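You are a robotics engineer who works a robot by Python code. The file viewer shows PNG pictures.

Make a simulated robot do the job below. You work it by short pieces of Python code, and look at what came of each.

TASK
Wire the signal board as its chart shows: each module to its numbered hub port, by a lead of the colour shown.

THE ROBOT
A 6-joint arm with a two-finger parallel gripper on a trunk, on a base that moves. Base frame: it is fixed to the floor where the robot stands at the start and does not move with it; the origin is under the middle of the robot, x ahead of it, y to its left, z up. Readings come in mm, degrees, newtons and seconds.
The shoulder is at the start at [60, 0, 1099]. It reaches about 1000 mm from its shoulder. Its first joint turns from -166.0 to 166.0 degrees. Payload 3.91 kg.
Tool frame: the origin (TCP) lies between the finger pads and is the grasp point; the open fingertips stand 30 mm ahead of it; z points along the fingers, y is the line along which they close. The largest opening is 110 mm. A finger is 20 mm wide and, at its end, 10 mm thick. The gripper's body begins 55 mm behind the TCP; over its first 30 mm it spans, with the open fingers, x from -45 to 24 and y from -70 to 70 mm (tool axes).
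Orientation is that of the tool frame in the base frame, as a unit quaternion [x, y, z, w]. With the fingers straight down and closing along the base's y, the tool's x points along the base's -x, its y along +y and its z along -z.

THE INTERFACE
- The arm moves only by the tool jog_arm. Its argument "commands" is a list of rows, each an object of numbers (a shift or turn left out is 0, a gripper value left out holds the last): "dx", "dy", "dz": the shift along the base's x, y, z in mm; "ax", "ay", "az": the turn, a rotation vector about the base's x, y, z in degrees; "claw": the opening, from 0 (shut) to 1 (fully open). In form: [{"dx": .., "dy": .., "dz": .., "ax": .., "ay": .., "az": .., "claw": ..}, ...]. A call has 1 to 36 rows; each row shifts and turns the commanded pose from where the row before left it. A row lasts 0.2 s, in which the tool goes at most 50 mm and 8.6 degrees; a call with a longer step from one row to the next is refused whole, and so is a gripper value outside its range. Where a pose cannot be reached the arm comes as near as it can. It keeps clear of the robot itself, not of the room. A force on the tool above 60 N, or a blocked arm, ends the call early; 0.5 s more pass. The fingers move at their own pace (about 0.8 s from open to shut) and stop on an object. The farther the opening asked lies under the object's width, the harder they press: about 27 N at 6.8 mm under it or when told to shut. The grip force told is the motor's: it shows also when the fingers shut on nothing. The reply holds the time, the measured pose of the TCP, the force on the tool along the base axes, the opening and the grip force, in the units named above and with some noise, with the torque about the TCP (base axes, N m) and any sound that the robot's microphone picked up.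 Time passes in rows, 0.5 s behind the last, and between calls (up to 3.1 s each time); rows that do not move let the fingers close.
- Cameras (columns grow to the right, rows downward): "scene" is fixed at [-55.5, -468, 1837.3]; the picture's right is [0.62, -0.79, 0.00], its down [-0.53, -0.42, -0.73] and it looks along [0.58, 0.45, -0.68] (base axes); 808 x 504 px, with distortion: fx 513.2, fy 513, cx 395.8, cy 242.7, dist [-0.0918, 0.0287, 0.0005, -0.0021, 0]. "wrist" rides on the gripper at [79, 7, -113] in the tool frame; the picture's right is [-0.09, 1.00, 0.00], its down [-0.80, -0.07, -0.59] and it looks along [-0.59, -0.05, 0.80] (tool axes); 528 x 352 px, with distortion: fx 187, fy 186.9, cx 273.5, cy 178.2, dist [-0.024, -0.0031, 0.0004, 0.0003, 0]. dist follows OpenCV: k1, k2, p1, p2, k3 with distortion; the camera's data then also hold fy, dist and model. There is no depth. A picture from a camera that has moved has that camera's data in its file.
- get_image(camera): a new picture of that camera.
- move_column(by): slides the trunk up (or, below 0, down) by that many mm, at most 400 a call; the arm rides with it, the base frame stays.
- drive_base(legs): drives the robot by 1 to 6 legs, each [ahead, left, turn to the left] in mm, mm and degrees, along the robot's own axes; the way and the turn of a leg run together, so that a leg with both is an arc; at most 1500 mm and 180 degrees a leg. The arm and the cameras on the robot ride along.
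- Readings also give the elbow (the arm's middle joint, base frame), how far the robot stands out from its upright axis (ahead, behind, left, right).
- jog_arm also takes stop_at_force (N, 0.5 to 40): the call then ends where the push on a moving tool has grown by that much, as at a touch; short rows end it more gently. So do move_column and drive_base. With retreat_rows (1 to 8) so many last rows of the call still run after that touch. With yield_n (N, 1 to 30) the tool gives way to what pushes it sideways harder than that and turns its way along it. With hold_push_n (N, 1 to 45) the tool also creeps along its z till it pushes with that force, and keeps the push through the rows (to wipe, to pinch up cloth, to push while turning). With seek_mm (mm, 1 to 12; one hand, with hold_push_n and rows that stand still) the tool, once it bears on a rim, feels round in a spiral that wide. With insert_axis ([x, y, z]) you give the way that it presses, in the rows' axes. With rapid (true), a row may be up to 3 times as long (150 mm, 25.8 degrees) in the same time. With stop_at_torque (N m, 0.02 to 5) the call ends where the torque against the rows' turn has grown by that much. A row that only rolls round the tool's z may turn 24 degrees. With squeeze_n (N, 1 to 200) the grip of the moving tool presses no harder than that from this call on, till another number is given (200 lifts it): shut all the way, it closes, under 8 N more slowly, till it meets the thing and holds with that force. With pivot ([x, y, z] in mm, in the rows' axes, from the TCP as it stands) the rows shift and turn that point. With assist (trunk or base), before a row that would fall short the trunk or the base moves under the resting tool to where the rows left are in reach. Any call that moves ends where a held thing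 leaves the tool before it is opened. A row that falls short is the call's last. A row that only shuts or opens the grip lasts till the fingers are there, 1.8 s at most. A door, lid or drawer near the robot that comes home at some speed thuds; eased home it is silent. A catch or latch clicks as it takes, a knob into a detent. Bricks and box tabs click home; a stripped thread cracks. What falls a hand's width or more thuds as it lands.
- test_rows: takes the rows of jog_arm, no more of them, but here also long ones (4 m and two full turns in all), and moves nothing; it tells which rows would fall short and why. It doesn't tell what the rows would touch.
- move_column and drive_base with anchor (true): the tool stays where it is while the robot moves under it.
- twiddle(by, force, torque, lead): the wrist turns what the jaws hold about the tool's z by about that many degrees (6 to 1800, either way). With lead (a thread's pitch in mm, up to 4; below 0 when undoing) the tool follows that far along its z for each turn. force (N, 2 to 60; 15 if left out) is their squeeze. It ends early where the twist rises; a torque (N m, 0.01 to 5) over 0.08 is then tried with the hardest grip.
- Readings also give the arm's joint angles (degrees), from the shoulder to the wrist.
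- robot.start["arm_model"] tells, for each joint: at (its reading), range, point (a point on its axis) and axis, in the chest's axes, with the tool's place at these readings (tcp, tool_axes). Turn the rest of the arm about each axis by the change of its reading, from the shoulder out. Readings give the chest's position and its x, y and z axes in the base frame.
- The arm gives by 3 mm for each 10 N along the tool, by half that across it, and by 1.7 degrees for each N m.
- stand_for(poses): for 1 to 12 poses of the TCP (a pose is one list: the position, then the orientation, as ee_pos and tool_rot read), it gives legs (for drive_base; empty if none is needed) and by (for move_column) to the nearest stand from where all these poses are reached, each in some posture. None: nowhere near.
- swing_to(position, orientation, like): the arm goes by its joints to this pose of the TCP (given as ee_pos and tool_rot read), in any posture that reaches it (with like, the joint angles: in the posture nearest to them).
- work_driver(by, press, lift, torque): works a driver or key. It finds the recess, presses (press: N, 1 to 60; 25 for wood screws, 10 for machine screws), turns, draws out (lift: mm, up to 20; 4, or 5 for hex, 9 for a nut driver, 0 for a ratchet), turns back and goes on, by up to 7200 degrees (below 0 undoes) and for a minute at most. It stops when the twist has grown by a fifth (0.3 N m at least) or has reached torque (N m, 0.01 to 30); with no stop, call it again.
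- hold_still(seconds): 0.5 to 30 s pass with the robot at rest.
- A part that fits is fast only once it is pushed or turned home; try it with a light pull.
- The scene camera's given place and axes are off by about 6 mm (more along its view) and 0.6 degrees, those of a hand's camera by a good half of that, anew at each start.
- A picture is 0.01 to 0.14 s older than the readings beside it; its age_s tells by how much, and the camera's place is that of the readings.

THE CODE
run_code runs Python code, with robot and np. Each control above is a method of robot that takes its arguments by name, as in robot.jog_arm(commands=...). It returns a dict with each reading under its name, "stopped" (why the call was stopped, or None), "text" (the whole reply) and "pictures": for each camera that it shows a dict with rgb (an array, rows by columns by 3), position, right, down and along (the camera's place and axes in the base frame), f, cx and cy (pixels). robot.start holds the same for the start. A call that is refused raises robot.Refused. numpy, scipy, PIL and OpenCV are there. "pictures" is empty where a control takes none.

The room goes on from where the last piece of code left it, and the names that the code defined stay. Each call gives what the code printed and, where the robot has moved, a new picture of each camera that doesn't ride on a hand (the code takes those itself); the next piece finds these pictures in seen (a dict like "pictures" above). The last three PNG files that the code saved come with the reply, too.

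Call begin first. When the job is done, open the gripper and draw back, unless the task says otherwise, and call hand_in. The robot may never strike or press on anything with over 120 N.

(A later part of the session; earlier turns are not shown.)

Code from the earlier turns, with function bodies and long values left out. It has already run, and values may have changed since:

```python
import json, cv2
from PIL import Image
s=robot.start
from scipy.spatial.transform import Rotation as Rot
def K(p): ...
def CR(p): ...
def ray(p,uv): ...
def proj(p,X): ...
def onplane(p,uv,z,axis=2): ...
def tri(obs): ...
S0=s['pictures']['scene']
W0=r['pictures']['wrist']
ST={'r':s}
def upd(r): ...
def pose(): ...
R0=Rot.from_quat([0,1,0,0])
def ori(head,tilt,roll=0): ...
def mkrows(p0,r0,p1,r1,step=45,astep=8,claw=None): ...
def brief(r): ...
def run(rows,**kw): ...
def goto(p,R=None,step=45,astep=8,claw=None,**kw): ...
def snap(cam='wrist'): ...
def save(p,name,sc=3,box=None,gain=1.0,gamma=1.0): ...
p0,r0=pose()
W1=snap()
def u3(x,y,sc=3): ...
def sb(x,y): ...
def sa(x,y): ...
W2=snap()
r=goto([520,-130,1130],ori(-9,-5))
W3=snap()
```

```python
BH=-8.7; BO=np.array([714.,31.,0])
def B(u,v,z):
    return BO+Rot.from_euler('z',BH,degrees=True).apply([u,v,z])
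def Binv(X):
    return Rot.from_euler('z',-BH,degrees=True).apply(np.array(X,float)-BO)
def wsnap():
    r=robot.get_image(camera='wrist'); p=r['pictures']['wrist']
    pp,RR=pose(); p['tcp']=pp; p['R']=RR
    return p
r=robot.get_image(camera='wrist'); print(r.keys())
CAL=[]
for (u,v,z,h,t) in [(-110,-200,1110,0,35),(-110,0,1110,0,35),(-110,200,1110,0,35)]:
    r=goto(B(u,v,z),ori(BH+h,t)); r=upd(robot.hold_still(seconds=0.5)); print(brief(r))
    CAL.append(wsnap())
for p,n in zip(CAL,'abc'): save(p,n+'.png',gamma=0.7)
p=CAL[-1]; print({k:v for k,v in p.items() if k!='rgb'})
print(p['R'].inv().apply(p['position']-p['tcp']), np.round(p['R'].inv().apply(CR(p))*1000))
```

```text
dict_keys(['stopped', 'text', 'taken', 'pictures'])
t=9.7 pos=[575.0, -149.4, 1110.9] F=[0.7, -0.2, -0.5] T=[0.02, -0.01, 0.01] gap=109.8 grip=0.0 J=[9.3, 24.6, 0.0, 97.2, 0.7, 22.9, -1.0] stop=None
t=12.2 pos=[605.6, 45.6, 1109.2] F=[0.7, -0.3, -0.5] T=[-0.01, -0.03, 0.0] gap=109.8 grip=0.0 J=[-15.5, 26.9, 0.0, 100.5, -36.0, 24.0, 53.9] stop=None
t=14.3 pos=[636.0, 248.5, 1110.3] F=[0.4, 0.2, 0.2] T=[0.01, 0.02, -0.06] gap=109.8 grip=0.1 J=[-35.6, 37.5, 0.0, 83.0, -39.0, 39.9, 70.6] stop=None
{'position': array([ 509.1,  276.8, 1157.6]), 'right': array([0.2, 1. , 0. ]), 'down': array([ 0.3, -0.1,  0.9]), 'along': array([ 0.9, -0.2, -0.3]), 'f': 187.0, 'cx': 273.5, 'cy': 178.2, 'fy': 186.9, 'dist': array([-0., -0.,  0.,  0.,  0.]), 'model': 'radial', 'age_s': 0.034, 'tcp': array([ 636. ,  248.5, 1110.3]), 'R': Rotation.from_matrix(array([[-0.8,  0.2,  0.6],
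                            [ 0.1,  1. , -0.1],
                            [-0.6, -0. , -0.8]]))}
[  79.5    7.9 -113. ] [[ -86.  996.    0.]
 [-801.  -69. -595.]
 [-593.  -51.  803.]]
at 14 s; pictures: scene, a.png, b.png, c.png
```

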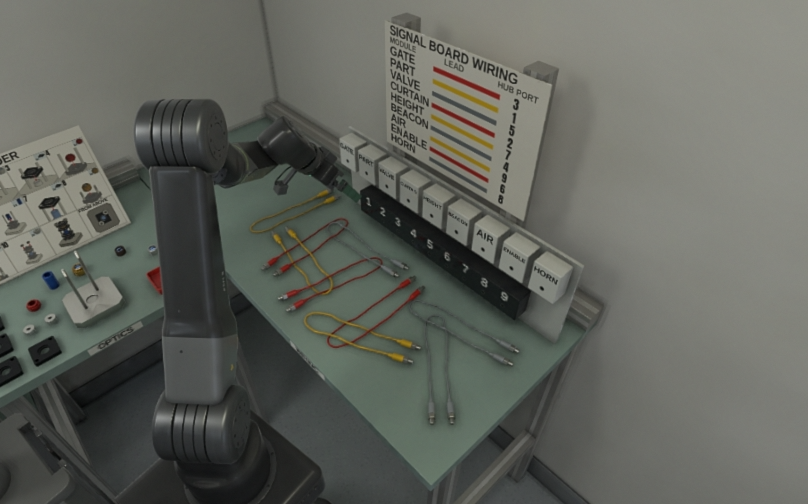

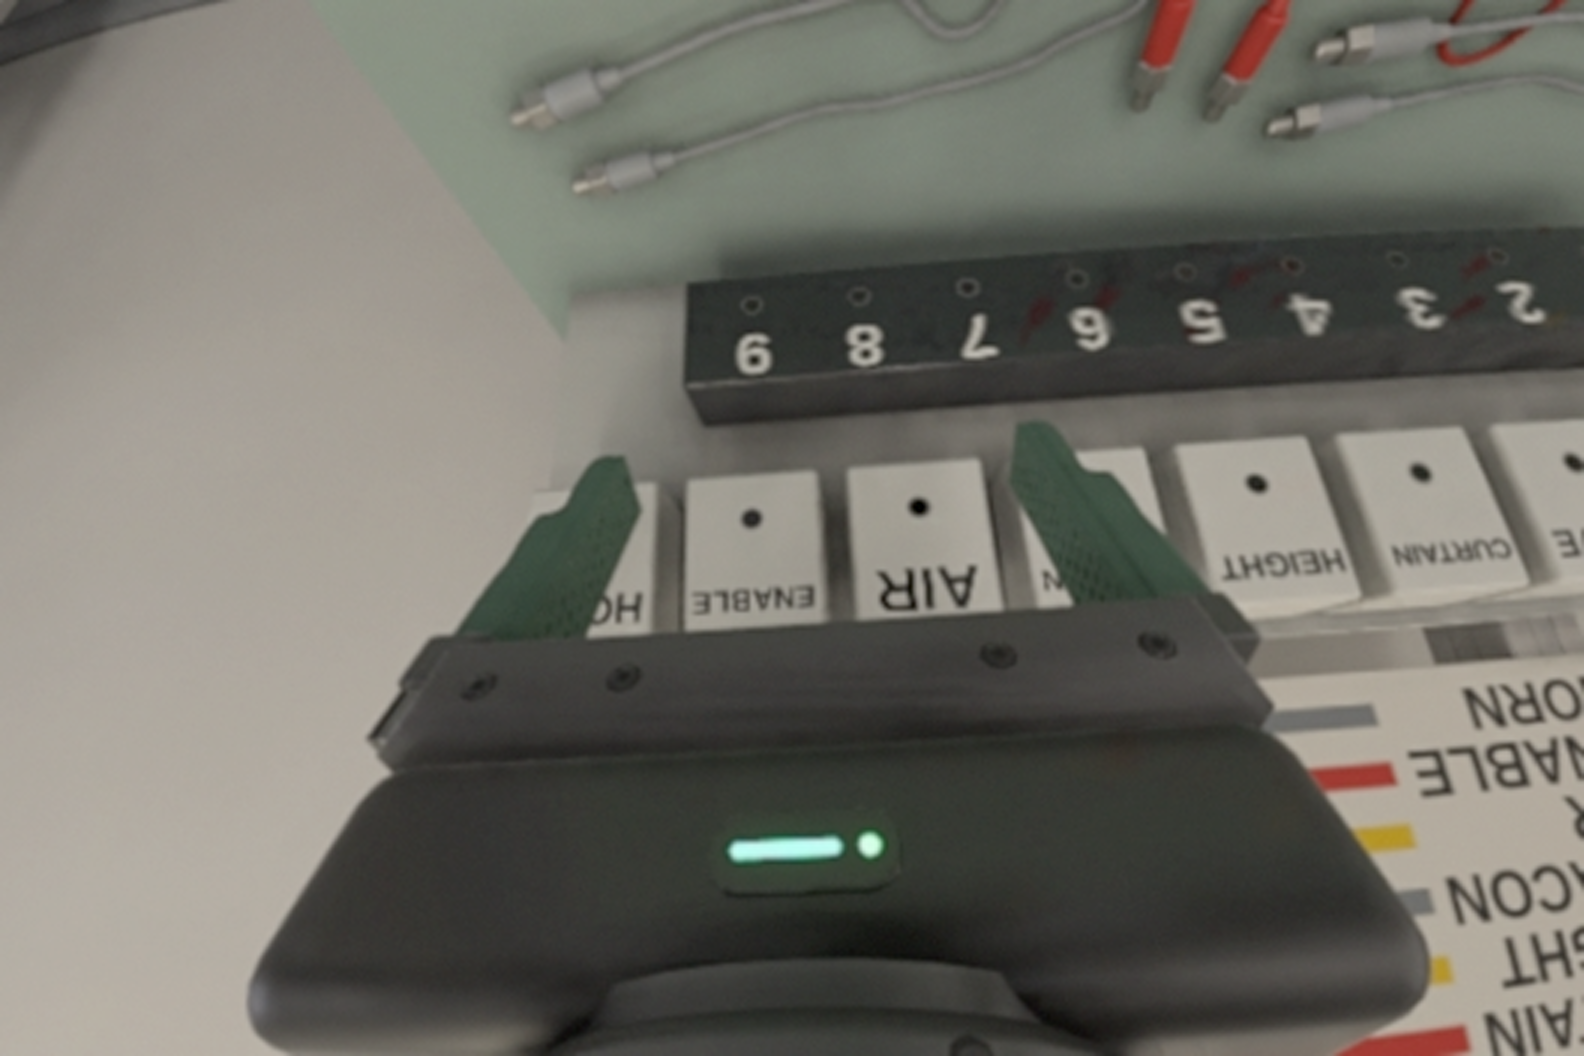

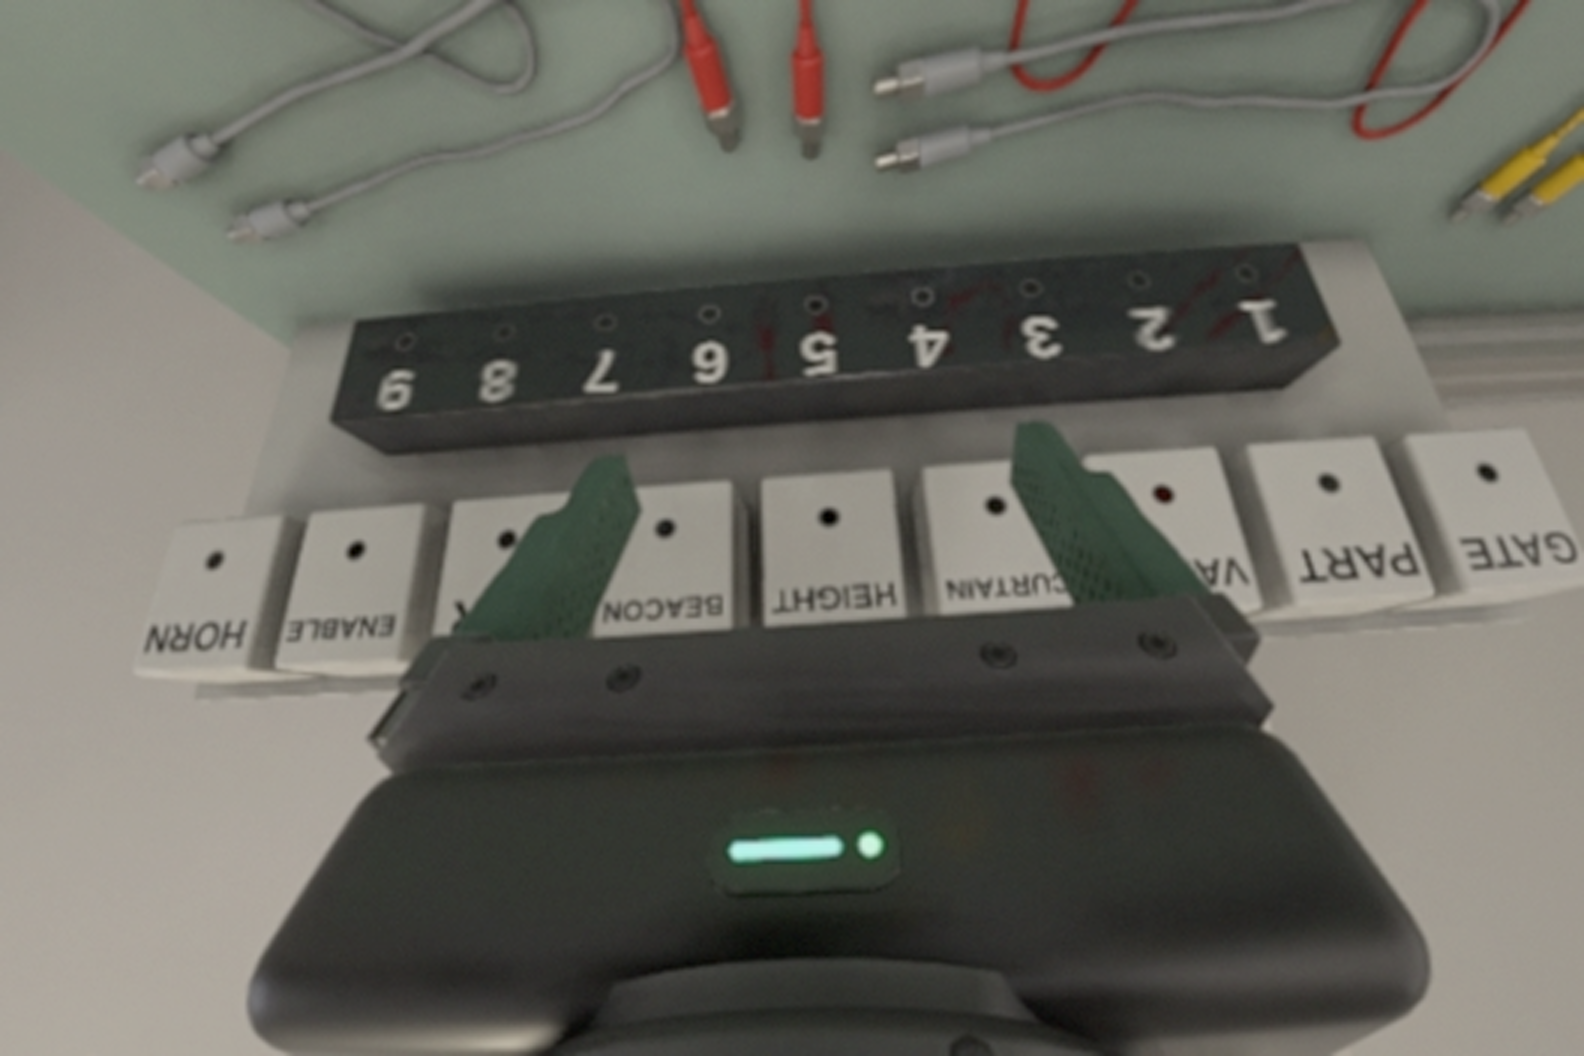

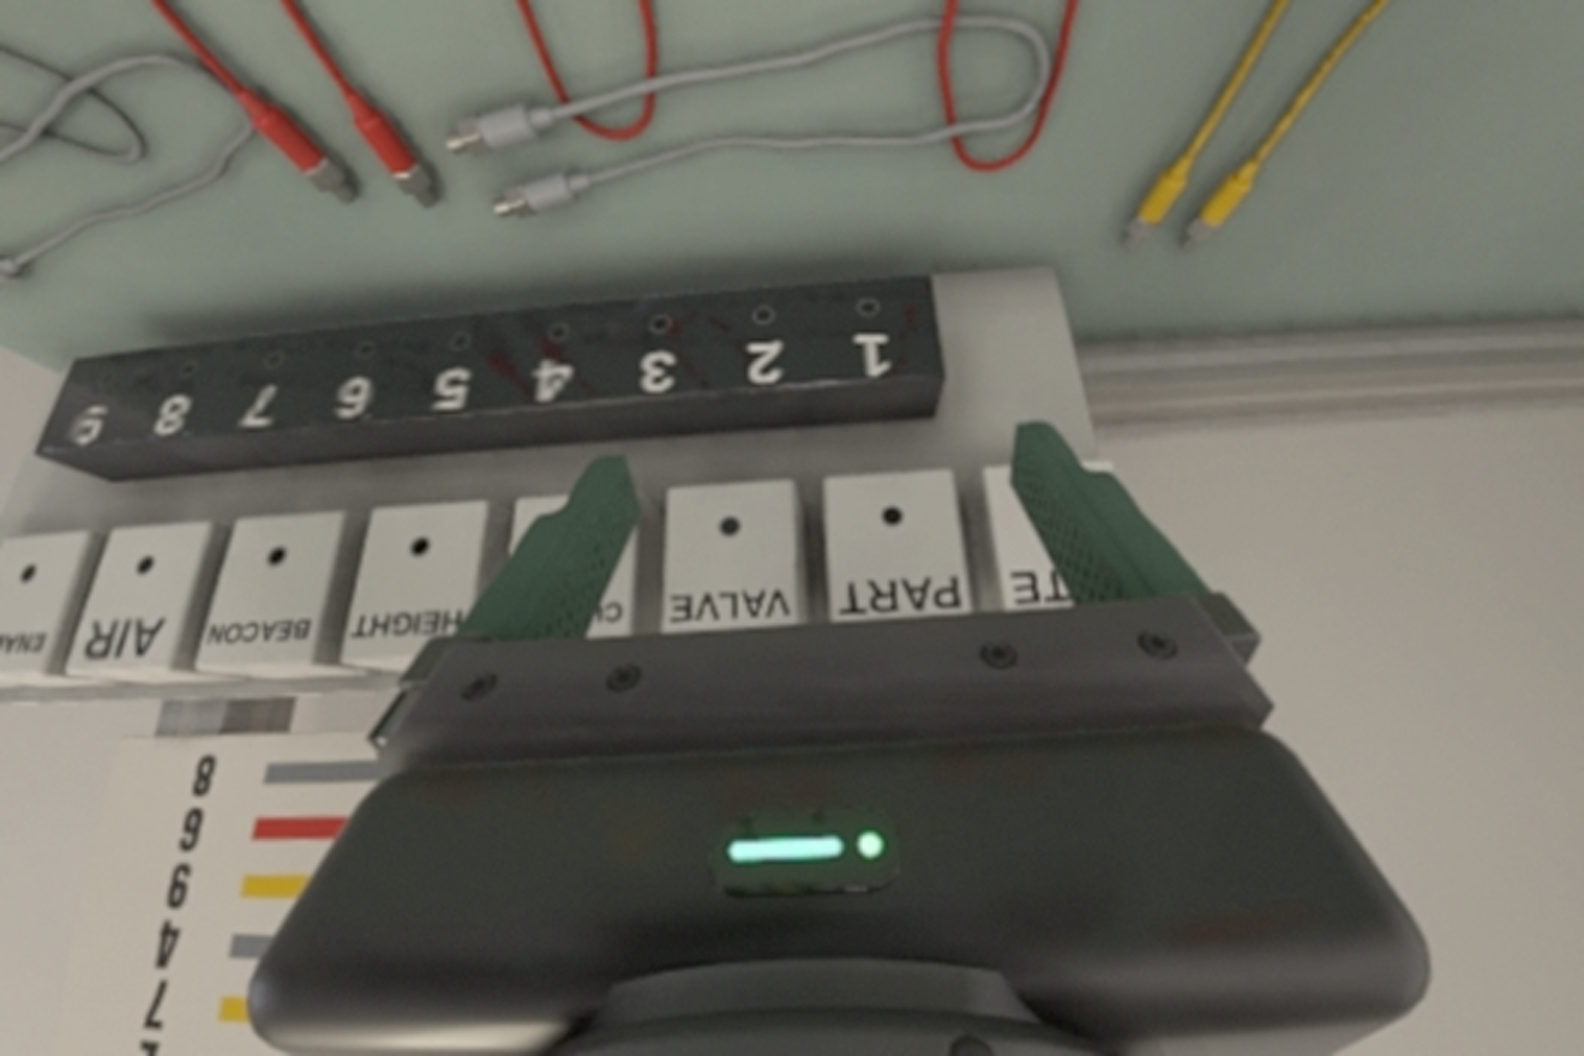

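```python
views=[(-60,230,1085,0,30,0),(-60,230,1000,0,30,0),(-110,150,1130,25,30,0),(-110,100,1130,-25,30,0),(-60,60,1085,0,30,0),(-60,60,1000,0,30,0),
(-110,0,1150,0,10,0),(-110,0,1120,0,30,25),(-110,-40,1120,0,30,-25),(-60,-100,1085,0,30,0),(-60,-100,1000,0,30,0),(-110,-150,1130,30,25,0),(-110,-200,1130,-30,25,0),(-60,-260,1085,0,30,0),(-60,-220,1000,0,30,0),(-200,-100,1150,0,25,0)]
for (u,v,z,h,t,ro) in views:
    r=goto(B(u,v,z),ori(BH+h,t,ro)); 
    if r['stopped']: print(r['text']); break
    r=upd(robot.hold_still(seconds=0.5)); print(brief(r), r['ee_pos']-B(u,v,z))
    p=wsnap(); CAL.append(p)
    print('   ',p['R'].inv().apply(p['position']-p['tcp']), r['chest position'], r['robot x, y, heading'])
save(CAL[4],'a.png',gamma=0.7); save(CAL[7],'b.png',gamma=0.7)
```

```text
t=15.7 pos=[689.8, 266.6, 1085.0] F=[-0.1, 0.8, -0.7] T=[0.03, 0.0, 0.02] gap=109.8 grip=0.1 J=[-33.5, 46.1, 0.0, 68.8, -27.8, 45.1, 58.4] stop=None [ 0.3 -0.8  0. ]
    [  79.     7.8 -113. ] [1.4, 0.4, 1098.7] [1.3, 2.3, 0.0]
t=17.0 pos=[687.8, 267.3, 999.5] F=[-0.8, 0.4, -0.3] T=[0.0, -0.01, -0.01] gap=109.8 grip=0.0 J=[-33.4, 52.5, 0.0, 73.6, -35.0, 36.1, 67.2] stop=None [-1.7 -0.1 -0.5]
    [  78.2    6.7 -112.5] [1.4, 0.4, 1098.7] [1.3, 2.3, 0.0]
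t=18.7 pos=[630.1, 196.7, 1130.8] F=[0.2, 0.9, 0.2] T=[0.02, 0.0, 0.01] gap=109.8 grip=0.0 J=[-26.9, 31.5, 0.0, 82.1, -8.2, 37.2, 16.2] stop=None [2.1 0.8 0.8]
    [  77.7    7.8 -113.2] [1.1, -0.0, 1098.7] [1.3, 2.3, 0.0]
t=20.9 pos=[618.6, 146.3, 1130.7] F=[-0.3, 0.4, 0.1] T=[0.03, -0.03, 0.0] gap=109.8 grip=0.0 J=[-29.3, 33.7, 0.0, 83.4, -34.1, 53.4, 81.0] stop=None [-1.8 -0.2  0.7]
    [  77.7    7.6 -112.4] [1.1, -0.0, 1098.7] [1.3, 2.3, 0.0]
t=22.7 pos=[665.4, 98.1, 1085.6] F=[0.3, 0.0, -0.1] T=[0.02, 0.03, -0.02] gap=109.8 grip=0.1 J=[-19.3, 36.9, 0.0, 84.9, -25.0, 33.8, 46.3] stop=None [ 1.6 -1.3  0.6]
    [  78.4    6.6 -111.4] [1.2, -0.2, 1098.7] [1.3, 2.3, 0.0]
t=24.1 pos=[662.6, 100.3, 998.5] F=[-0.8, -0.6, -0.4] T=[-0.01, 0.01, 0.01] gap=109.8 grip=0.1 J=[-18.7, 44.5, 0.0, 91.0, -37.8, 21.6, 60.0] stop=None [-1.2  0.9 -1.5]
    [  78.9    7.3 -111.9] [1.4, -0.2, 1098.7] [1.3, 2.3, 0.0]
t=25.8 pos=[605.1, 46.4, 1151.1] F=[-0.1, 0.4, -0.3] T=[-0.02, 0.0, -0.02] gap=109.8 grip=0.1 J=[-13.1, 30.1, 0.0, 75.8, -4.0, 64.4, 23.1] stop=None [-0.2 -1.2  1.1]
    [  78.7    7.3 -113.1] [1.2, 0.2, 1099.2] [1.3, 2.3, 0.0]
t=27.6 pos=[605.8, 48.4, 1118.8] F=[-0.4, 0.0, -0.6] T=[0.01, 0.01, 0.0] gap=109.8 grip=0.1 J=[-6.5, 25.3, 0.0, 90.7, 25.7, 30.2, 3.8] stop=None [ 0.5  0.8 -1.2]
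    [  79.     6.5 -112.9] [1.0, 0.0, 1099.2] [1.3, 2.3, 0.0]
t=30.0 pos=[597.7, 7.4, 1121.7] F=[-0.5, -0.3, 0.5] T=[0.04, 0.0, 0.0] gap=109.8 grip=0.0 J=[-17.4, 29.5, 0.0, 97.4, -50.7, 45.4, 53.7] stop=None [-1.5 -0.7  1.7]
    [  77.4    7.4 -110.9] [1.1, 0.3, 1099.2] [1.3, 2.3, 0.0]
t=32.2 pos=[640.7, -59.2, 1083.6] F=[-0.9, -0.4, 1.0] T=[0.0, -0.01, -0.02] gap=109.8 grip=0.0 J=[-2.4, 33.2, 0.0, 89.3, -11.3, 28.6, 19.7] stop=None [ 1.1 -0.4 -1.4]
    [  78.1    8.1 -112.9] [1.3, -0.1, 1099.2] [1.3, 2.3, 0.0]
t=33.6 pos=[639.2, -57.3, 999.3] F=[-0.2, -0.1, 0.2] T=[-0.02, 0.03, 0.0] gap=109.8 grip=0.0 J=[-2.3, 41.1, 0.0, 95.7, -23.2, 14.6, 32.0] stop=None [-0.4  1.5 -0.7]
    [  78.9    7.4 -112.1] [-0.1, -0.1, 1099.3] [1.3, 2.3, 0.0]
t=36.0 pos=[582.1, -102.6, 1131.5] F=[0.1, -0.4, 0.3] T=[-0.05, -0.01, 0.0] gap=109.8 grip=0.0 J=[9.2, 26.0, 0.0, 84.4, 16.8, 49.1, -39.4] stop=None [-0.5 -2.   1.5]
    [  79.5    7.1 -111.9] [0.8, -0.9, 1099.7] [1.3, 2.3, 0.0]
t=38.5 pos=[575.3, -148.3, 1128.7] F=[-0.2, 0.7, 0.0] T=[-0.02, 0.03, 0.01] gap=109.8 grip=0.1 J=[4.2, 26.4, 0.0, 91.3, -20.7, 43.2, 47.5] stop=None [ 0.3  1.8 -1.3]
    [  78.4    7.3 -112.3] [0.8, -0.8, 1099.7] [1.3, 2.3, 0.0]
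t=40.3 pos=[615.9, -218.4, 1086.3] F=[1.0, 0.4, 0.1] T=[-0.03, 0.0, -0.02] gap=109.8 grip=0.1 J=[16.4, 34.1, 0.0, 83.7, 6.7, 32.3, -12.1] stop=None [ 0.5 -1.5  1.3]
    [  79.2    7.8 -112.5] [1.0, -1.2, 1099.7] [1.3, 2.3, 0.0]
t=41.9 pos=[619.1, -176.5, 998.8] F=[1.1, 0.9, 0.2] T=[-0.02, 0.03, 0.01] gap=109.8 grip=0.0 J=[11.5, 41.1, 0.0, 90.1, 4.3, 18.8, -6.7] stop=None [-2.3  0.9 -1.2]
    [  78.3    7.6 -112.9] [1.2, -1.1, 1099.7] [1.3, 2.3, 0.0]
t=44.1 pos=[501.3, -36.7, 1151.3] F=[-0.8, -0.6, 0.5] T=[0.02, 0.0, -0.01] gap=109.8 grip=0.1 J=[-6.3, 12.4, 0.0, 103.6, -9.6, 39.9, 21.2] stop=None [0.1 0.9 1.3]
    [  77.4    4.9 -112.2] [0.3, -0.6, 1099.7] [1.3, 2.3, 0.0]
at 44 s; pictures: scene, a.png, b.png
```

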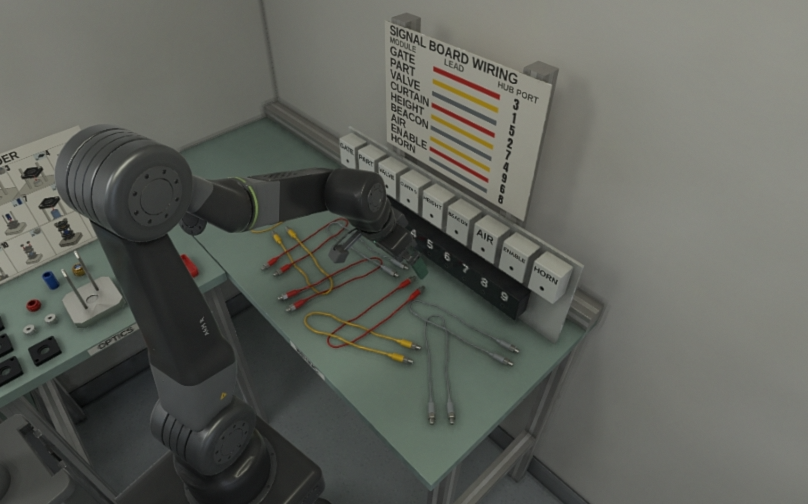

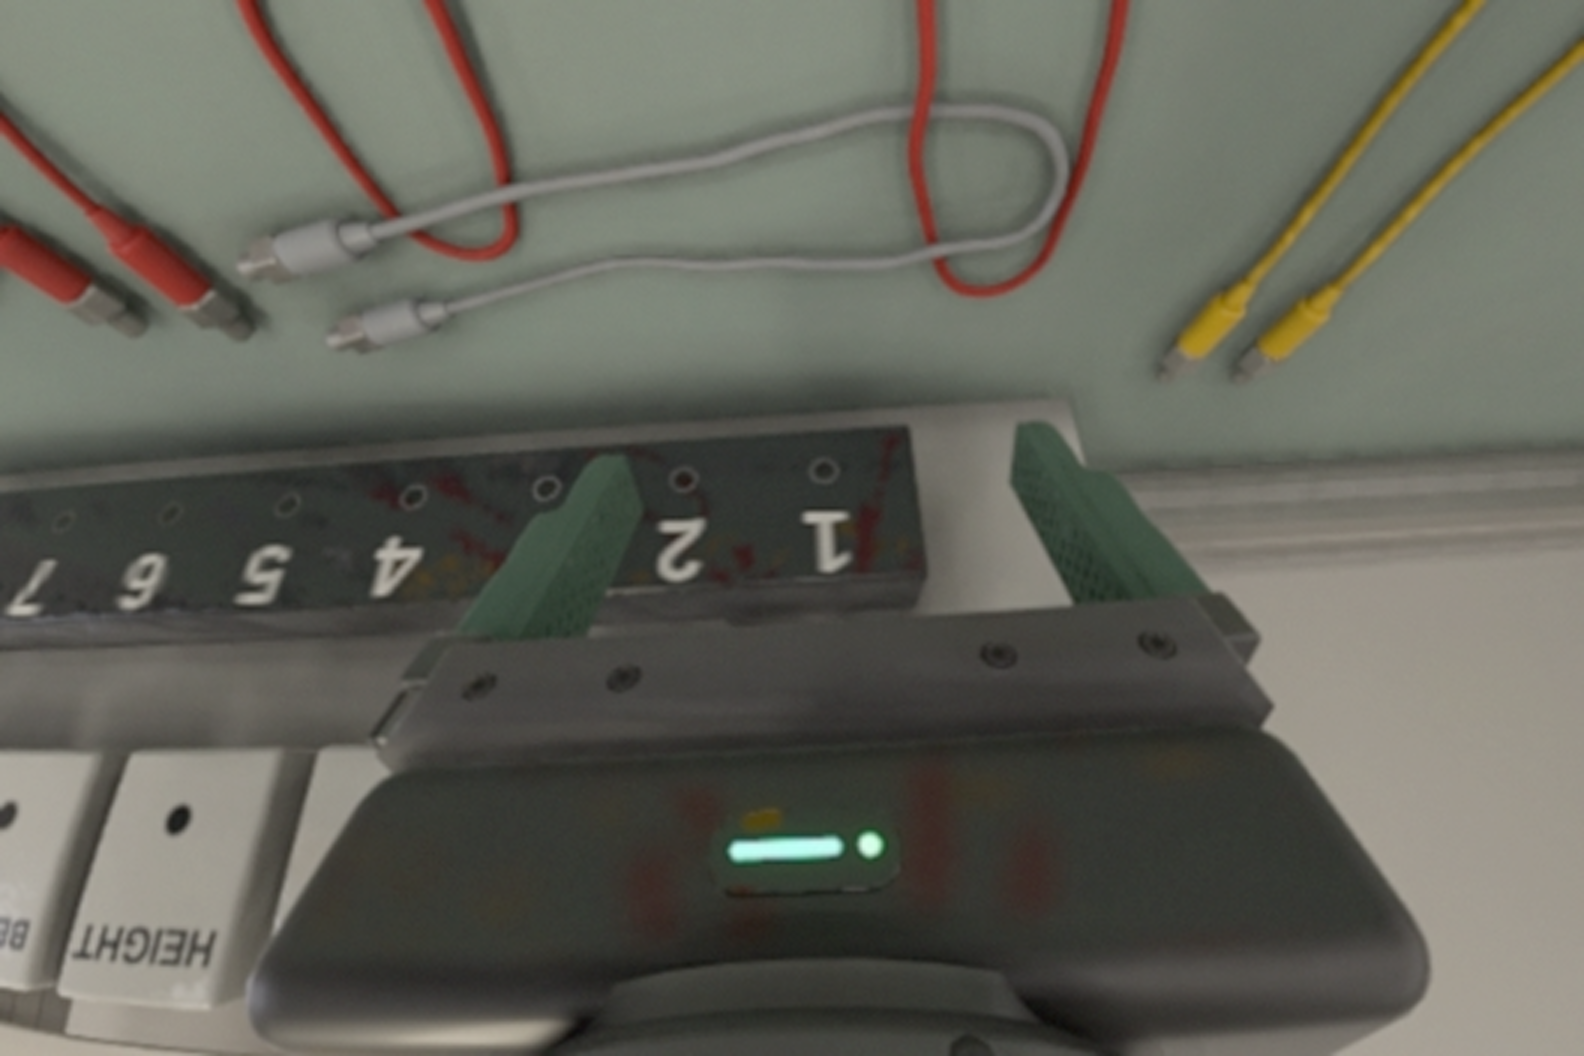

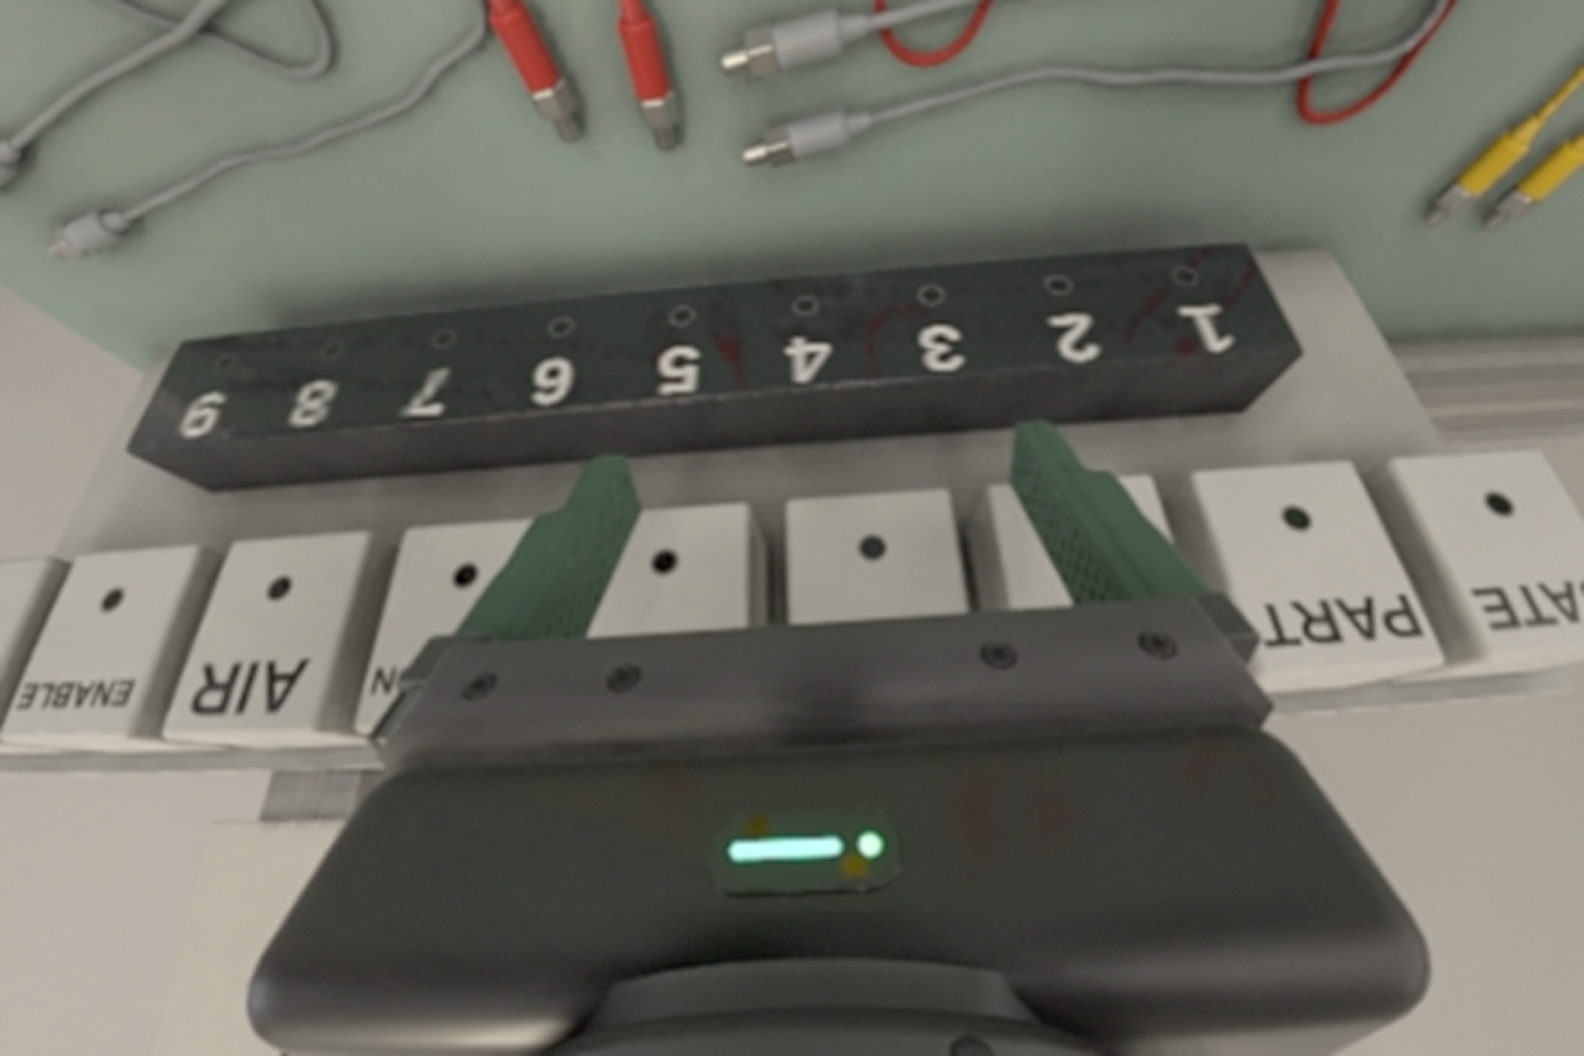

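```python
np.set_printoptions(precision=2,suppress=True,linewidth=160)
for i in range(5):
    r=upd(robot.hold_still(seconds=0.5)); p=wsnap()
    print(r['ee_pos'],r['tool_rot'],p['position'],np.round(p['along']*1000,1),np.round(p['right']*1000,1),r['joint angles'])
def gray(p): return cv2.cvtColor(p['rgb'],cv2.COLOR_RGB2GRAY).astype(np.float32)
# gripper mask (open fingers) in 3x coordinates
gm=np.zeros((352*3,528*3),np.uint8)
poly=np.array([(240,1056),(240,960),(360,790),(360,730),(420,625),(450,620),(530,505),(565,495),(575,455),(630,445),(652,510),(600,625),(1060,595),(1000,480),(1010,415),(1055,412),(1090,460),(1120,465),(1210,585),(1270,620),(1285,720),(1440,950),(1440,1056)])
cv2.fillPoly(gm,[poly],1); GM=cv2.resize(gm,(528,352),interpolation=cv2.INTER_NEAREST)
def patch(p,c,half=14,res=0.25):
    a=np.arange(-half,half+1e-6,res)
    V,Z=np.meshgrid(-a,-a)
    Rb=Rot.from_euler('z',BH,degrees=True)
    X=c+Rb.apply(np.c_[np.zeros(V.size),V.ravel(),Z.ravel()])
    uv=proj(p,X).astype(np.float32)
    im=cv2.remap(p['rgb'],uv[:,0].reshape(V.shape),uv[:,1].reshape(V.shape),cv2.INTER_CUBIC)
    return im,X.reshape(V.shape+(3,)),uv.reshape(V.shape+(2,))
# initial points from three views
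print(tri([(CAL[1],u3(829,516)),(CAL[0],u3(1256,483)),(CAL[2],u3(420,545))]))
for a in [[(CAL[1],u3(1487,472)),(CAL[7],u3(1498,503)),(W1,u3(902,612))],[(CAL[1],u3(214,559)),(W1,u3(60,660)),(W2,u3(227,769))],[(CAL[1],u3(1245,273)),(CAL[2],u3(868,307)),(CAL[4],u3(823,470))],[(CAL[1],u3(405,341)),(CAL[0],u3(752,304))]]:
    X,e=tri(a); print(Binv(X),e)
```

```text
[501.3, -36.7, 1151.3] [0.075, 0.973, -0.015, 0.217] [ 385.7  -13.9 1220. ] [ 860.2 -185.2 -475. ] [231.6 972.   40.4] [-6.3, 12.4, 0.0, 103.6, -9.6, 39.9, 21.2]
[501.3, -36.7, 1151.3] [0.075, 0.973, -0.016, 0.217] [ 385.7  -13.9 1220. ] [ 860.2 -185.2 -475. ] [231.7 972.   40.4] [-6.3, 12.4, 0.0, 103.6, -9.6, 39.9, 21.2]
[501.3, -36.7, 1151.3] [0.075, 0.973, -0.016, 0.217] [ 385.7  -13.9 1220. ] [ 860.2 -185.2 -475. ] [231.6 972.   40.4] [-6.3, 12.4, 0.0, 103.6, -9.6, 39.9, 21.2]
[501.3, -36.7, 1151.3] [0.075, 0.973, -0.016, 0.217] [ 385.7  -13.9 1220. ] [ 860.2 -185.2 -475. ] [231.6 972.   40.4] [-6.3, 12.4, 0.0, 103.6, -9.6, 39.9, 21.2]
[501.3, -36.7, 1151.3] [0.075, 0.973, -0.016, 0.217] [ 385.7  -13.9 1220. ] [ 860.2 -185.2 -475. ] [231.6 972.   40.4] [-6.3, 12.4, 0.0, 103.6, -9.6, 39.9, 21.2]
(array([ 721.15,   25.6 , 1064.86]), [array([-0. , -0.4]), array([0. , 0.2]), array([0. , 0.2])])
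[  16.03  307.51 1062.8 ] [array([-0.4, -0.8]), array([0.9, 0. ]), array([-0.1,  0.5])]
[  -0.93 -311.04 1067.56] [array([0.7, 0.3]), array([ 0.3, -0.6]), array([-0.9,  0.4])]
[ 14.74 227.25 940.38] [array([ 0.2, -0.4]), array([-0.4,  0.5]), array([ 0.4, -0.2])]
[   2.37 -235.32  944.25] [array([-0.1, -0.2]), array([0. , 0.2])]
at 47 s; pictures: scene
```

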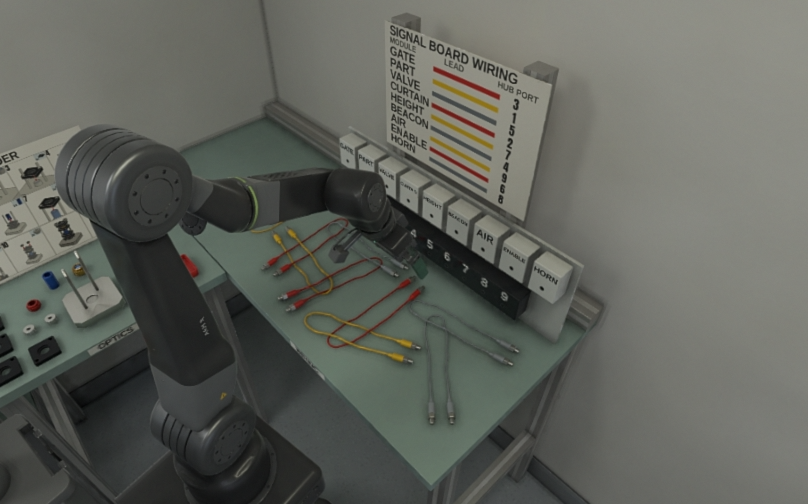

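```python
from scipy.optimize import least_squares
from scipy import ndimage as ndi
MOD0=np.array([B(16-17*i/8,307.5-618.5*i/8,1063+4*i/8) for i in range(9)])
HUB0=np.array([B(14.7-12.4*i/8,227.3-462.6*i/8,940.4+3.8*i/8) for i in range(9)])
def kern(kind,res=0.25):
    a=np.arange(-8,8.01,res); rr=np.hypot(*np.meshgrid(a,a))
    if kind=='m': k=-(rr<4.6).astype(np.float32)
    else: k=np.exp(-((rr-5.0)/0.9)**2).astype(np.float32)
    return ndi.gaussian_filter(k,3)
def detect(p,c,kind,half=14,mask=GM):
    uv=proj(p,c)
    if ((c-p['position'])@p['along'])<50 or not(8<uv[0]<520 and 8<uv[1]<344): return None
    im,X,UV=patch(p,c,half)
    g=cv2.cvtColor(im,cv2.COLOR_RGB2GRAY).astype(np.float32)
    k=kern(kind); m=cv2.matchTemplate(g,k,cv2.TM_CCOEFF_NORMED)
    j,i=np.unravel_index(m.argmax(),m.shape); o=k.shape[0]//2
    if j in (0,m.shape[0]-1) or i in (0,m.shape[1]-1): return None
    uv=UV[j+o,i+o]
    if mask is not None:
        w=UV[j+o-24:j+o+25:6,i+o-24:i+o+25:6].reshape(-1,2).round().astype(int)
        if mask[w[:,1].clip(0,351),w[:,0].clip(0,527)].any(): return None
    return uv.astype(float),float(m.max()),X[j+o,i+o]
OBS=[]
for n,p in enumerate(CAL):
    for kind,P,off in (('m',MOD0,0),('h',HUB0,9)):
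        for i in range(9):
            d=detect(p,P[i],kind,half=16)
            if d and d[1]>(0.8 if kind=='m' else 0.6): OBS.append((n,off+i,d[0],d[1]))
print(len(OBS),np.bincount([o[1] for o in OBS]))
def corr(p,x):
    M=CR(p); q=dict(p)
    q['position']=p['position']+x[:3]@M
    M2=Rot.from_rotvec(x[3:6],degrees=True).as_matrix()@M
    q['right'],q['down'],q['along']=M2
    return q
TCn=np.mean([p['R'].inv().apply(p['position']-p['tcp']) for p in CAL],0)
RCn=Rot.from_matrix([CR(p)@p['R'].as_matrix() for p in CAL]).mean().as_matrix()
print(TCn,RCn)
def fromtool(p):
    q=dict(p); q['position']=p['tcp']+p['R'].apply(TCn); q['right'],q['down'],q['along']=RCn@p['R'].as_matrix().T; return q
for name,views_ in (('given',CAL),('tool',[fromtool(p) for p in CAL])):
    def res(x):
        qs=[corr(p,x[:6]) for p in views_]; P=x[6:].reshape(-1,3)
        return np.concatenate([proj(qs[n],P[i])-uv for n,i,uv,_ in OBS])
    f=least_squares(res,np.r_[np.zeros(6),MOD0.ravel(),HUB0.ravel()],loss='soft_l1',f_scale=0.5)
    print(name,f.x[:6],'rms',np.sqrt(np.mean(f.fun**2)),np.median(abs(f.fun)))
    print(np.array([Binv(X) for X in f.x[6:].reshape(-1,3)]))
    if name=='given': FG=f
    else: FT=f
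```

```text
227 [ 7 11  6 10 15 12  8 10  9 13 14 14 17 18 17 17 15 14]
[  78.53    7.28 -112.43] [[-0.09  1.    0.  ]
 [-0.8  -0.07 -0.59]
 [-0.59 -0.05  0.8 ]]
given [ 0.54 -2.   -3.78 -0.04 -0.24 -0.14] rms 0.45925597623767994 0.3052525244133193
[[  13.12  312.1  1063.33]
 [   9.67  232.22 1064.18]
 [   7.65  153.94 1064.62]
 [   5.51   75.53 1064.81]
 [   4.14   -2.45 1064.75]
 [   2.77  -80.35 1064.89]
 [   1.73 -158.35 1064.81]
 [  -0.12 -236.2  1064.65]
 [  -0.74 -315.17 1064.2 ]
 [   8.94  229.38  941.46]
 [   7.7   171.41  941.57]
 [   6.6   113.41  941.6 ]
 [   5.55   55.41  941.75]
 [   4.34   -2.65  941.74]
 [   3.5   -60.52  941.54]
 [   2.44 -118.51  941.6 ]
 [   1.19 -176.52  941.96]
 [   0.31 -234.53  941.77]]
tool [ 1.22 -1.93 -4.51  0.15 -0.28 -0.15] rms 0.3734520330329643 0.21690563425492115
[[  11.69  311.93 1064.89]
 [   7.83  232.24 1066.02]
 [   6.57  154.52 1065.57]
 [   5.26   76.26 1066.09]
 [   4.15   -1.7  1065.77]
 [   2.66  -79.57 1065.58]
 [   1.16 -157.68 1065.98]
 [  -0.35 -235.45 1065.95]
 [  -1.38 -313.57 1065.72]
 [   8.53  230.02  942.96]
 [   7.66  172.2   942.86]
 [   6.53  114.24  942.98]
 [   5.89   56.23  942.74]
 [   4.61   -1.9   942.57]
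 [   3.64  -59.77  942.57]
 [   2.55 -117.67  942.79]
 [   1.56 -175.82  942.68]
 [   0.54 -233.7   942.78]]
at 47 s; pictures: none, as the robot has not moved
```

```python
def boardpts(x):
    # x: ox,oy,head,zm,zh,pm,ph,du
    Rb=Rot.from_euler('z',x[2],degrees=True); o=np.array([x[0],x[1],0])
    k=4-np.arange(9)
    M=o+Rb.apply(np.c_[np.zeros(9),k*x[5],np.full(9,x[3])]); H=o+Rb.apply(np.c_[np.full(9,x[7]),k*x[6],np.full(9,x[4])])
    return np.r_[M,H]
OBS2=[o for o,e in zip(OBS,FT.fun.reshape(-1,2)) if np.linalg.norm(e)<1.3]
print(len(OBS2))
TV=[fromtool(p) for p in CAL]; N=len(CAL)
o=B(4.3,-1.8,0)
def res(x):
    P=boardpts(x[6:14]); d=x[14:].reshape(N,6)
    qs=[corr(corr(p,x[:6]),d[n]) for n,p in enumerate(TV)]
    return np.concatenate([(proj(qs[n],P[i])-uv)/0.15 for n,i,uv,_ in OBS2]+[(d/[.6,.6,.6,.08,.08,.08]).ravel(),x[:3]/3,x[3:6]/0.4])
f=least_squares(res,np.r_[FT.x[:6],o[0],o[1],-9.7,1065.8,942.8,78,58,0,np.zeros(6*N)],loss='soft_l1')
print(f.x[:6],f.x[6:14]); print(np.std(f.fun[:2*len(OBS2)])*.15)
d=f.x[14:].reshape(N,6)
cov=np.linalg.inv(f.jac.T@f.jac); print('sd',np.sqrt(np.diag(cov))[:14])
for n,p in enumerate(CAL):
    q=corr(corr(TV[n],f.x[:6]),d[n]); g=corr(p,f.x[:6]); t=corr(TV[n],f.x[:6])
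    print(n,q['position']-t['position'],q['position']-g['position'],d[n,3:],Rot.from_matrix(CR(q)@CR(g).T).as_rotvec(degrees=True))
FB=f
```

```text
222
[ 1.37  0.21 -3.72 -0.16 -0.25 -0.17] [ 718.99   28.46   -9.76 1066.21  943.13   77.99   58.     -0.05]
0.08534590784526086
sd [0.7  0.95 0.81 0.08 0.05 0.03 0.75 0.7  0.06 1.01 1.03 0.08 0.06 0.18]
0 [-0.04 -0.02 -0.21] [ 0.61 -0.43  0.55] [-0.01 -0.01  0.04] [-0.1   0.15 -0.01]
1 [-0.1   0.73  0.71] [-0.12  0.21  0.27] [0.02 0.07 0.01] [-0.06  0.02  0.03]
2 [ 0.1  -0.48  0.53] [ 1.09 -1.22  0.64] [ 0.04 -0.09  0.04] [ 0.02 -0.01 -0.03]
3 [-0.07  0.08 -0.19] [ 0.5  -0.52 -0.47] [-0.01 -0.02 -0.01] [-0.04 -0.08  0.03]
4 [-0.08  0.13 -0.01] [-0.25  0.74 -0.24] [ 0.    0.   -0.01] [0.11 0.03 0.11]
5 [ 0.03 -0.11  0.49] [-0.2  -0.72 -0.57] [ 0.02  0.05 -0.  ] [0.01 0.02 0.03]
6 [ 0.43 -0.22 -0.46] [-0.36 -0.09 -0.88] [-0.04 -0.01  0.  ] [ 0.03  0.03 -0.05]
7 [-0.43  0.31 -0.38] [-0.9   1.13  0.42] [ 0.01 -0.14 -0.01] [ 0.   -0.02 -0.13]
8 [-0.09  0.01 -0.48] [-0.02 -0.07  0.21] [-0.02  0.08 -0.01] [-0.04  0.01 -0.12]
9 [ 0.03  0.24 -0.02] [ 0.27  0.21 -0.7 ] [ 0.12 -0.02 -0.06] [ 0.16 -0.07  0.02]
10 [-0.32 -0.4  -0.03] [0.43 0.25 0.15] [-0.01  0.01  0.08] [-0.02 -0.06  0.01]
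11 [ 1.36 -0.62 -0.16] [-0.28 -0.15  0.56] [0.01 0.05 0.05] [0.04 0.04 0.07]
12 [ 0.66  0.1  -0.21] [ 0.38 -0.64 -0.8 ] [-0.05 -0.01  0.06] [-0.08 -0.02 -0.07]
13 [-0.22  0.39 -0.03] [-0.09  0.27  0.4 ] [-0.13  0.16 -0.01] [0.07 0.07 0.04]
14 [-0.09 -0.33 -0.35] [0.49 0.09 0.51] [-0.01  0.02  0.  ] [ 0.09 -0.05 -0.04]
15 [-0.39 -0.    0.67] [-0.53  0.14  0.73] [ 0.02 -0.04 -0.05] [-0.12 -0.06  0.07]
16 [-0.17  0.02 -0.19] [ 0.39 -0.59  0.06] [-0.02  0.01 -0.  ] [-0.06 -0.02  0.  ]
17 [ 0.11  0.67 -0.23] [ 0.08  0.37 -0.71] [-0.01 -0.03 -0.04] [0.   0.03 0.02]
18 [ 0.34 -0.69  0.6 ] [-0.42  1.79  0.33] [ 0.05 -0.04 -0.1 ] [-0.01  0.    0.02]
at 47 s; pictures: none, as the robot has not moved
```

```python
x=FB.x
TC=TCn+x[:3]@RCn; RC=Rot.from_rotvec(x[3:6],degrees=True).as_matrix()@RCn
BO=np.array([x[6],x[7],0]); BH=x[8]; ZM=x[9]; ZH=x[10]
def cal(p):
    q=dict(p); g=corr(p,FB.x[:6])
    pos=p['tcp']+p['R'].apply(TC); M=RC@p['R'].as_matrix().T
    q['position']=0.65*pos+0.35*g['position']
    M=Rot.from_matrix([M,CR(g)]).mean().as_matrix()
    q['right'],q['down'],q['along']=M
    return q
def look():
    return cal(wsnap())
def modp(i): return B(0,(5-i)*78.,ZM)
def hubp(i): return B(0,(5-i)*58.,ZH)
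CV=[cal(p) for p in CAL]
# plug tips in several views for table height
for a in [[(CV[1],u3(876,87)),(CV[2],u3(448,146)),(CV[4],u3(240,266)),(CV[7],u3(722,63))],[(CV[1],u3(876,162)),(CV[2],u3(495,209)),(CV[4],u3(328,341)),(CV[7],u3(744,155))],[(CV[1],u3(810,157)),(CV[2],u3(430,203)),(CV[4],u3(246,337)),(CV[7],u3(668,150))]]:
    X,e=tri(a); print(Binv(X),e)
def ortho(p,ur,vr,z,res=0.5,grid=50,gamma=0.75,mask=None):
    us=np.arange(ur[1],ur[0],-res); vs=np.arange(vr[1],vr[0],-res)
    V,U=np.meshgrid(vs,us)
    X=BO+Rot.from_euler('z',BH,degrees=True).apply(np.c_[U.ravel(),V.ravel(),np.full(U.size,z)])
    c=(X-p['position'])@CR(p).T
    n=c[:,:2]/np.maximum(c[:,2:],1e-3); r2=(n**2).sum(1); k1,k2,p1,p2,k3=p['dist']
    ra=1+k1*r2+k2*r2**2
    xx=n[:,0]*ra+2*p1*n[:,0]*n[:,1]+p2*(r2+2*n[:,0]**2); yy=n[:,1]*ra+p1*(r2+2*n[:,1]**2)+2*p2*n[:,0]*n[:,1]
    mx=(xx*p['f']+p['cx']); my=(yy*p['fy']+p['cy']); bad=(c[:,2]<1)|(r2>4.5); mx[bad]=-99
    im=cv2.remap(p['rgb'],mx.reshape(U.shape).astype(np.float32),my.reshape(U.shape).astype(np.float32),cv2.INTER_CUBIC)
    im=((im/255.)**gamma*255).astype(np.uint8)
    if grid:
        ov=im.copy()
        for u in np.arange(np.ceil(ur[0]/grid)*grid,ur[1],grid):
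            y=int(round((ur[1]-u)/res)); cv2.line(ov,(0,y),(im.shape[1],y),(0,0,255),1)
        for v in np.arange(np.ceil(vr[0]/grid)*grid,vr[1],grid):
            x_=int(round((vr[1]-v)/res)); cv2.line(ov,(x_,0),(x_,im.shape[0]),(0,0,255),1)
        im=cv2.addWeighted(ov,0.25,im,0.75,0)
        for u in np.arange(np.ceil(ur[0]/grid)*grid,ur[1],grid):
            cv2.putText(im,'%d'%u,(2,int((ur[1]-u)/res)-2),0,0.5,(255,255,255),1,cv2.LINE_AA)
        for v in np.arange(np.ceil(vr[0]/grid)*grid,vr[1],grid):
            cv2.putText(im,'%d'%v,(int((vr[1]-v)/res)+2,14),0,0.5,(255,255,255),1,cv2.LINE_AA)
    return im
def sv(im,n): Image.fromarray(im).save(n)
TOP=[]
for v in (-180,30,240):
    r=goto(B(-230,v,1090),ori(BH,-12)); print(brief(r)); TOP.append(look())
for p,v,n in zip(TOP,(-180,30,240),'abc'):
    sv(ortho(p,(-420,20),(v-270,v+270),882,res=0.4),n+'.png')
```

```text
[-74.48  33.83 889.73] [array([-0.5,  0.2]), array([-0.3,  0.1]), array([0.7, 0.7]), array([ 0.6, -1.1])]
[-38.43  35.53 890.25] [array([-0.2,  0.1]), array([-0.2,  0.4]), array([ 0.4, -0.1]), array([ 0.3, -0.6])]
[-43.03   2.35 888.02] [array([-0.2, -0.2]), array([0.2, 1.1]), array([ 0.1, -0.3]), array([ 0.1, -1. ])]
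t=48.1 pos=[463.4, -111.6, 1089.5] F=[0.2, -0.4, 0.1] T=[0.0, -0.02, 0.01] gap=109.8 grip=0.1 J=[6.8, 28.4, 0.0, 89.0, 0.9, 74.9, 2.5] stop=None
t=50.1 pos=[497.5, 99.1, 1089.2] F=[0.1, 0.6, -0.6] T=[-0.01, 0.02, -0.01] gap=109.8 grip=0.0 J=[-18.4, 31.0, 0.0, 83.7, 5.9, 75.8, 26.0] stop=None
t=51.6 pos=[532.7, 303.5, 1090.1] F=[0.1, 0.3, -0.4] T=[0.01, 0.0, -0.01] gap=109.8 grip=0.1 J=[-36.2, 43.3, 0.0, 62.3, 8.4, 83.0, 44.1] stop=None
at 52 s; pictures: scene, a.png, b.png, c.png
```

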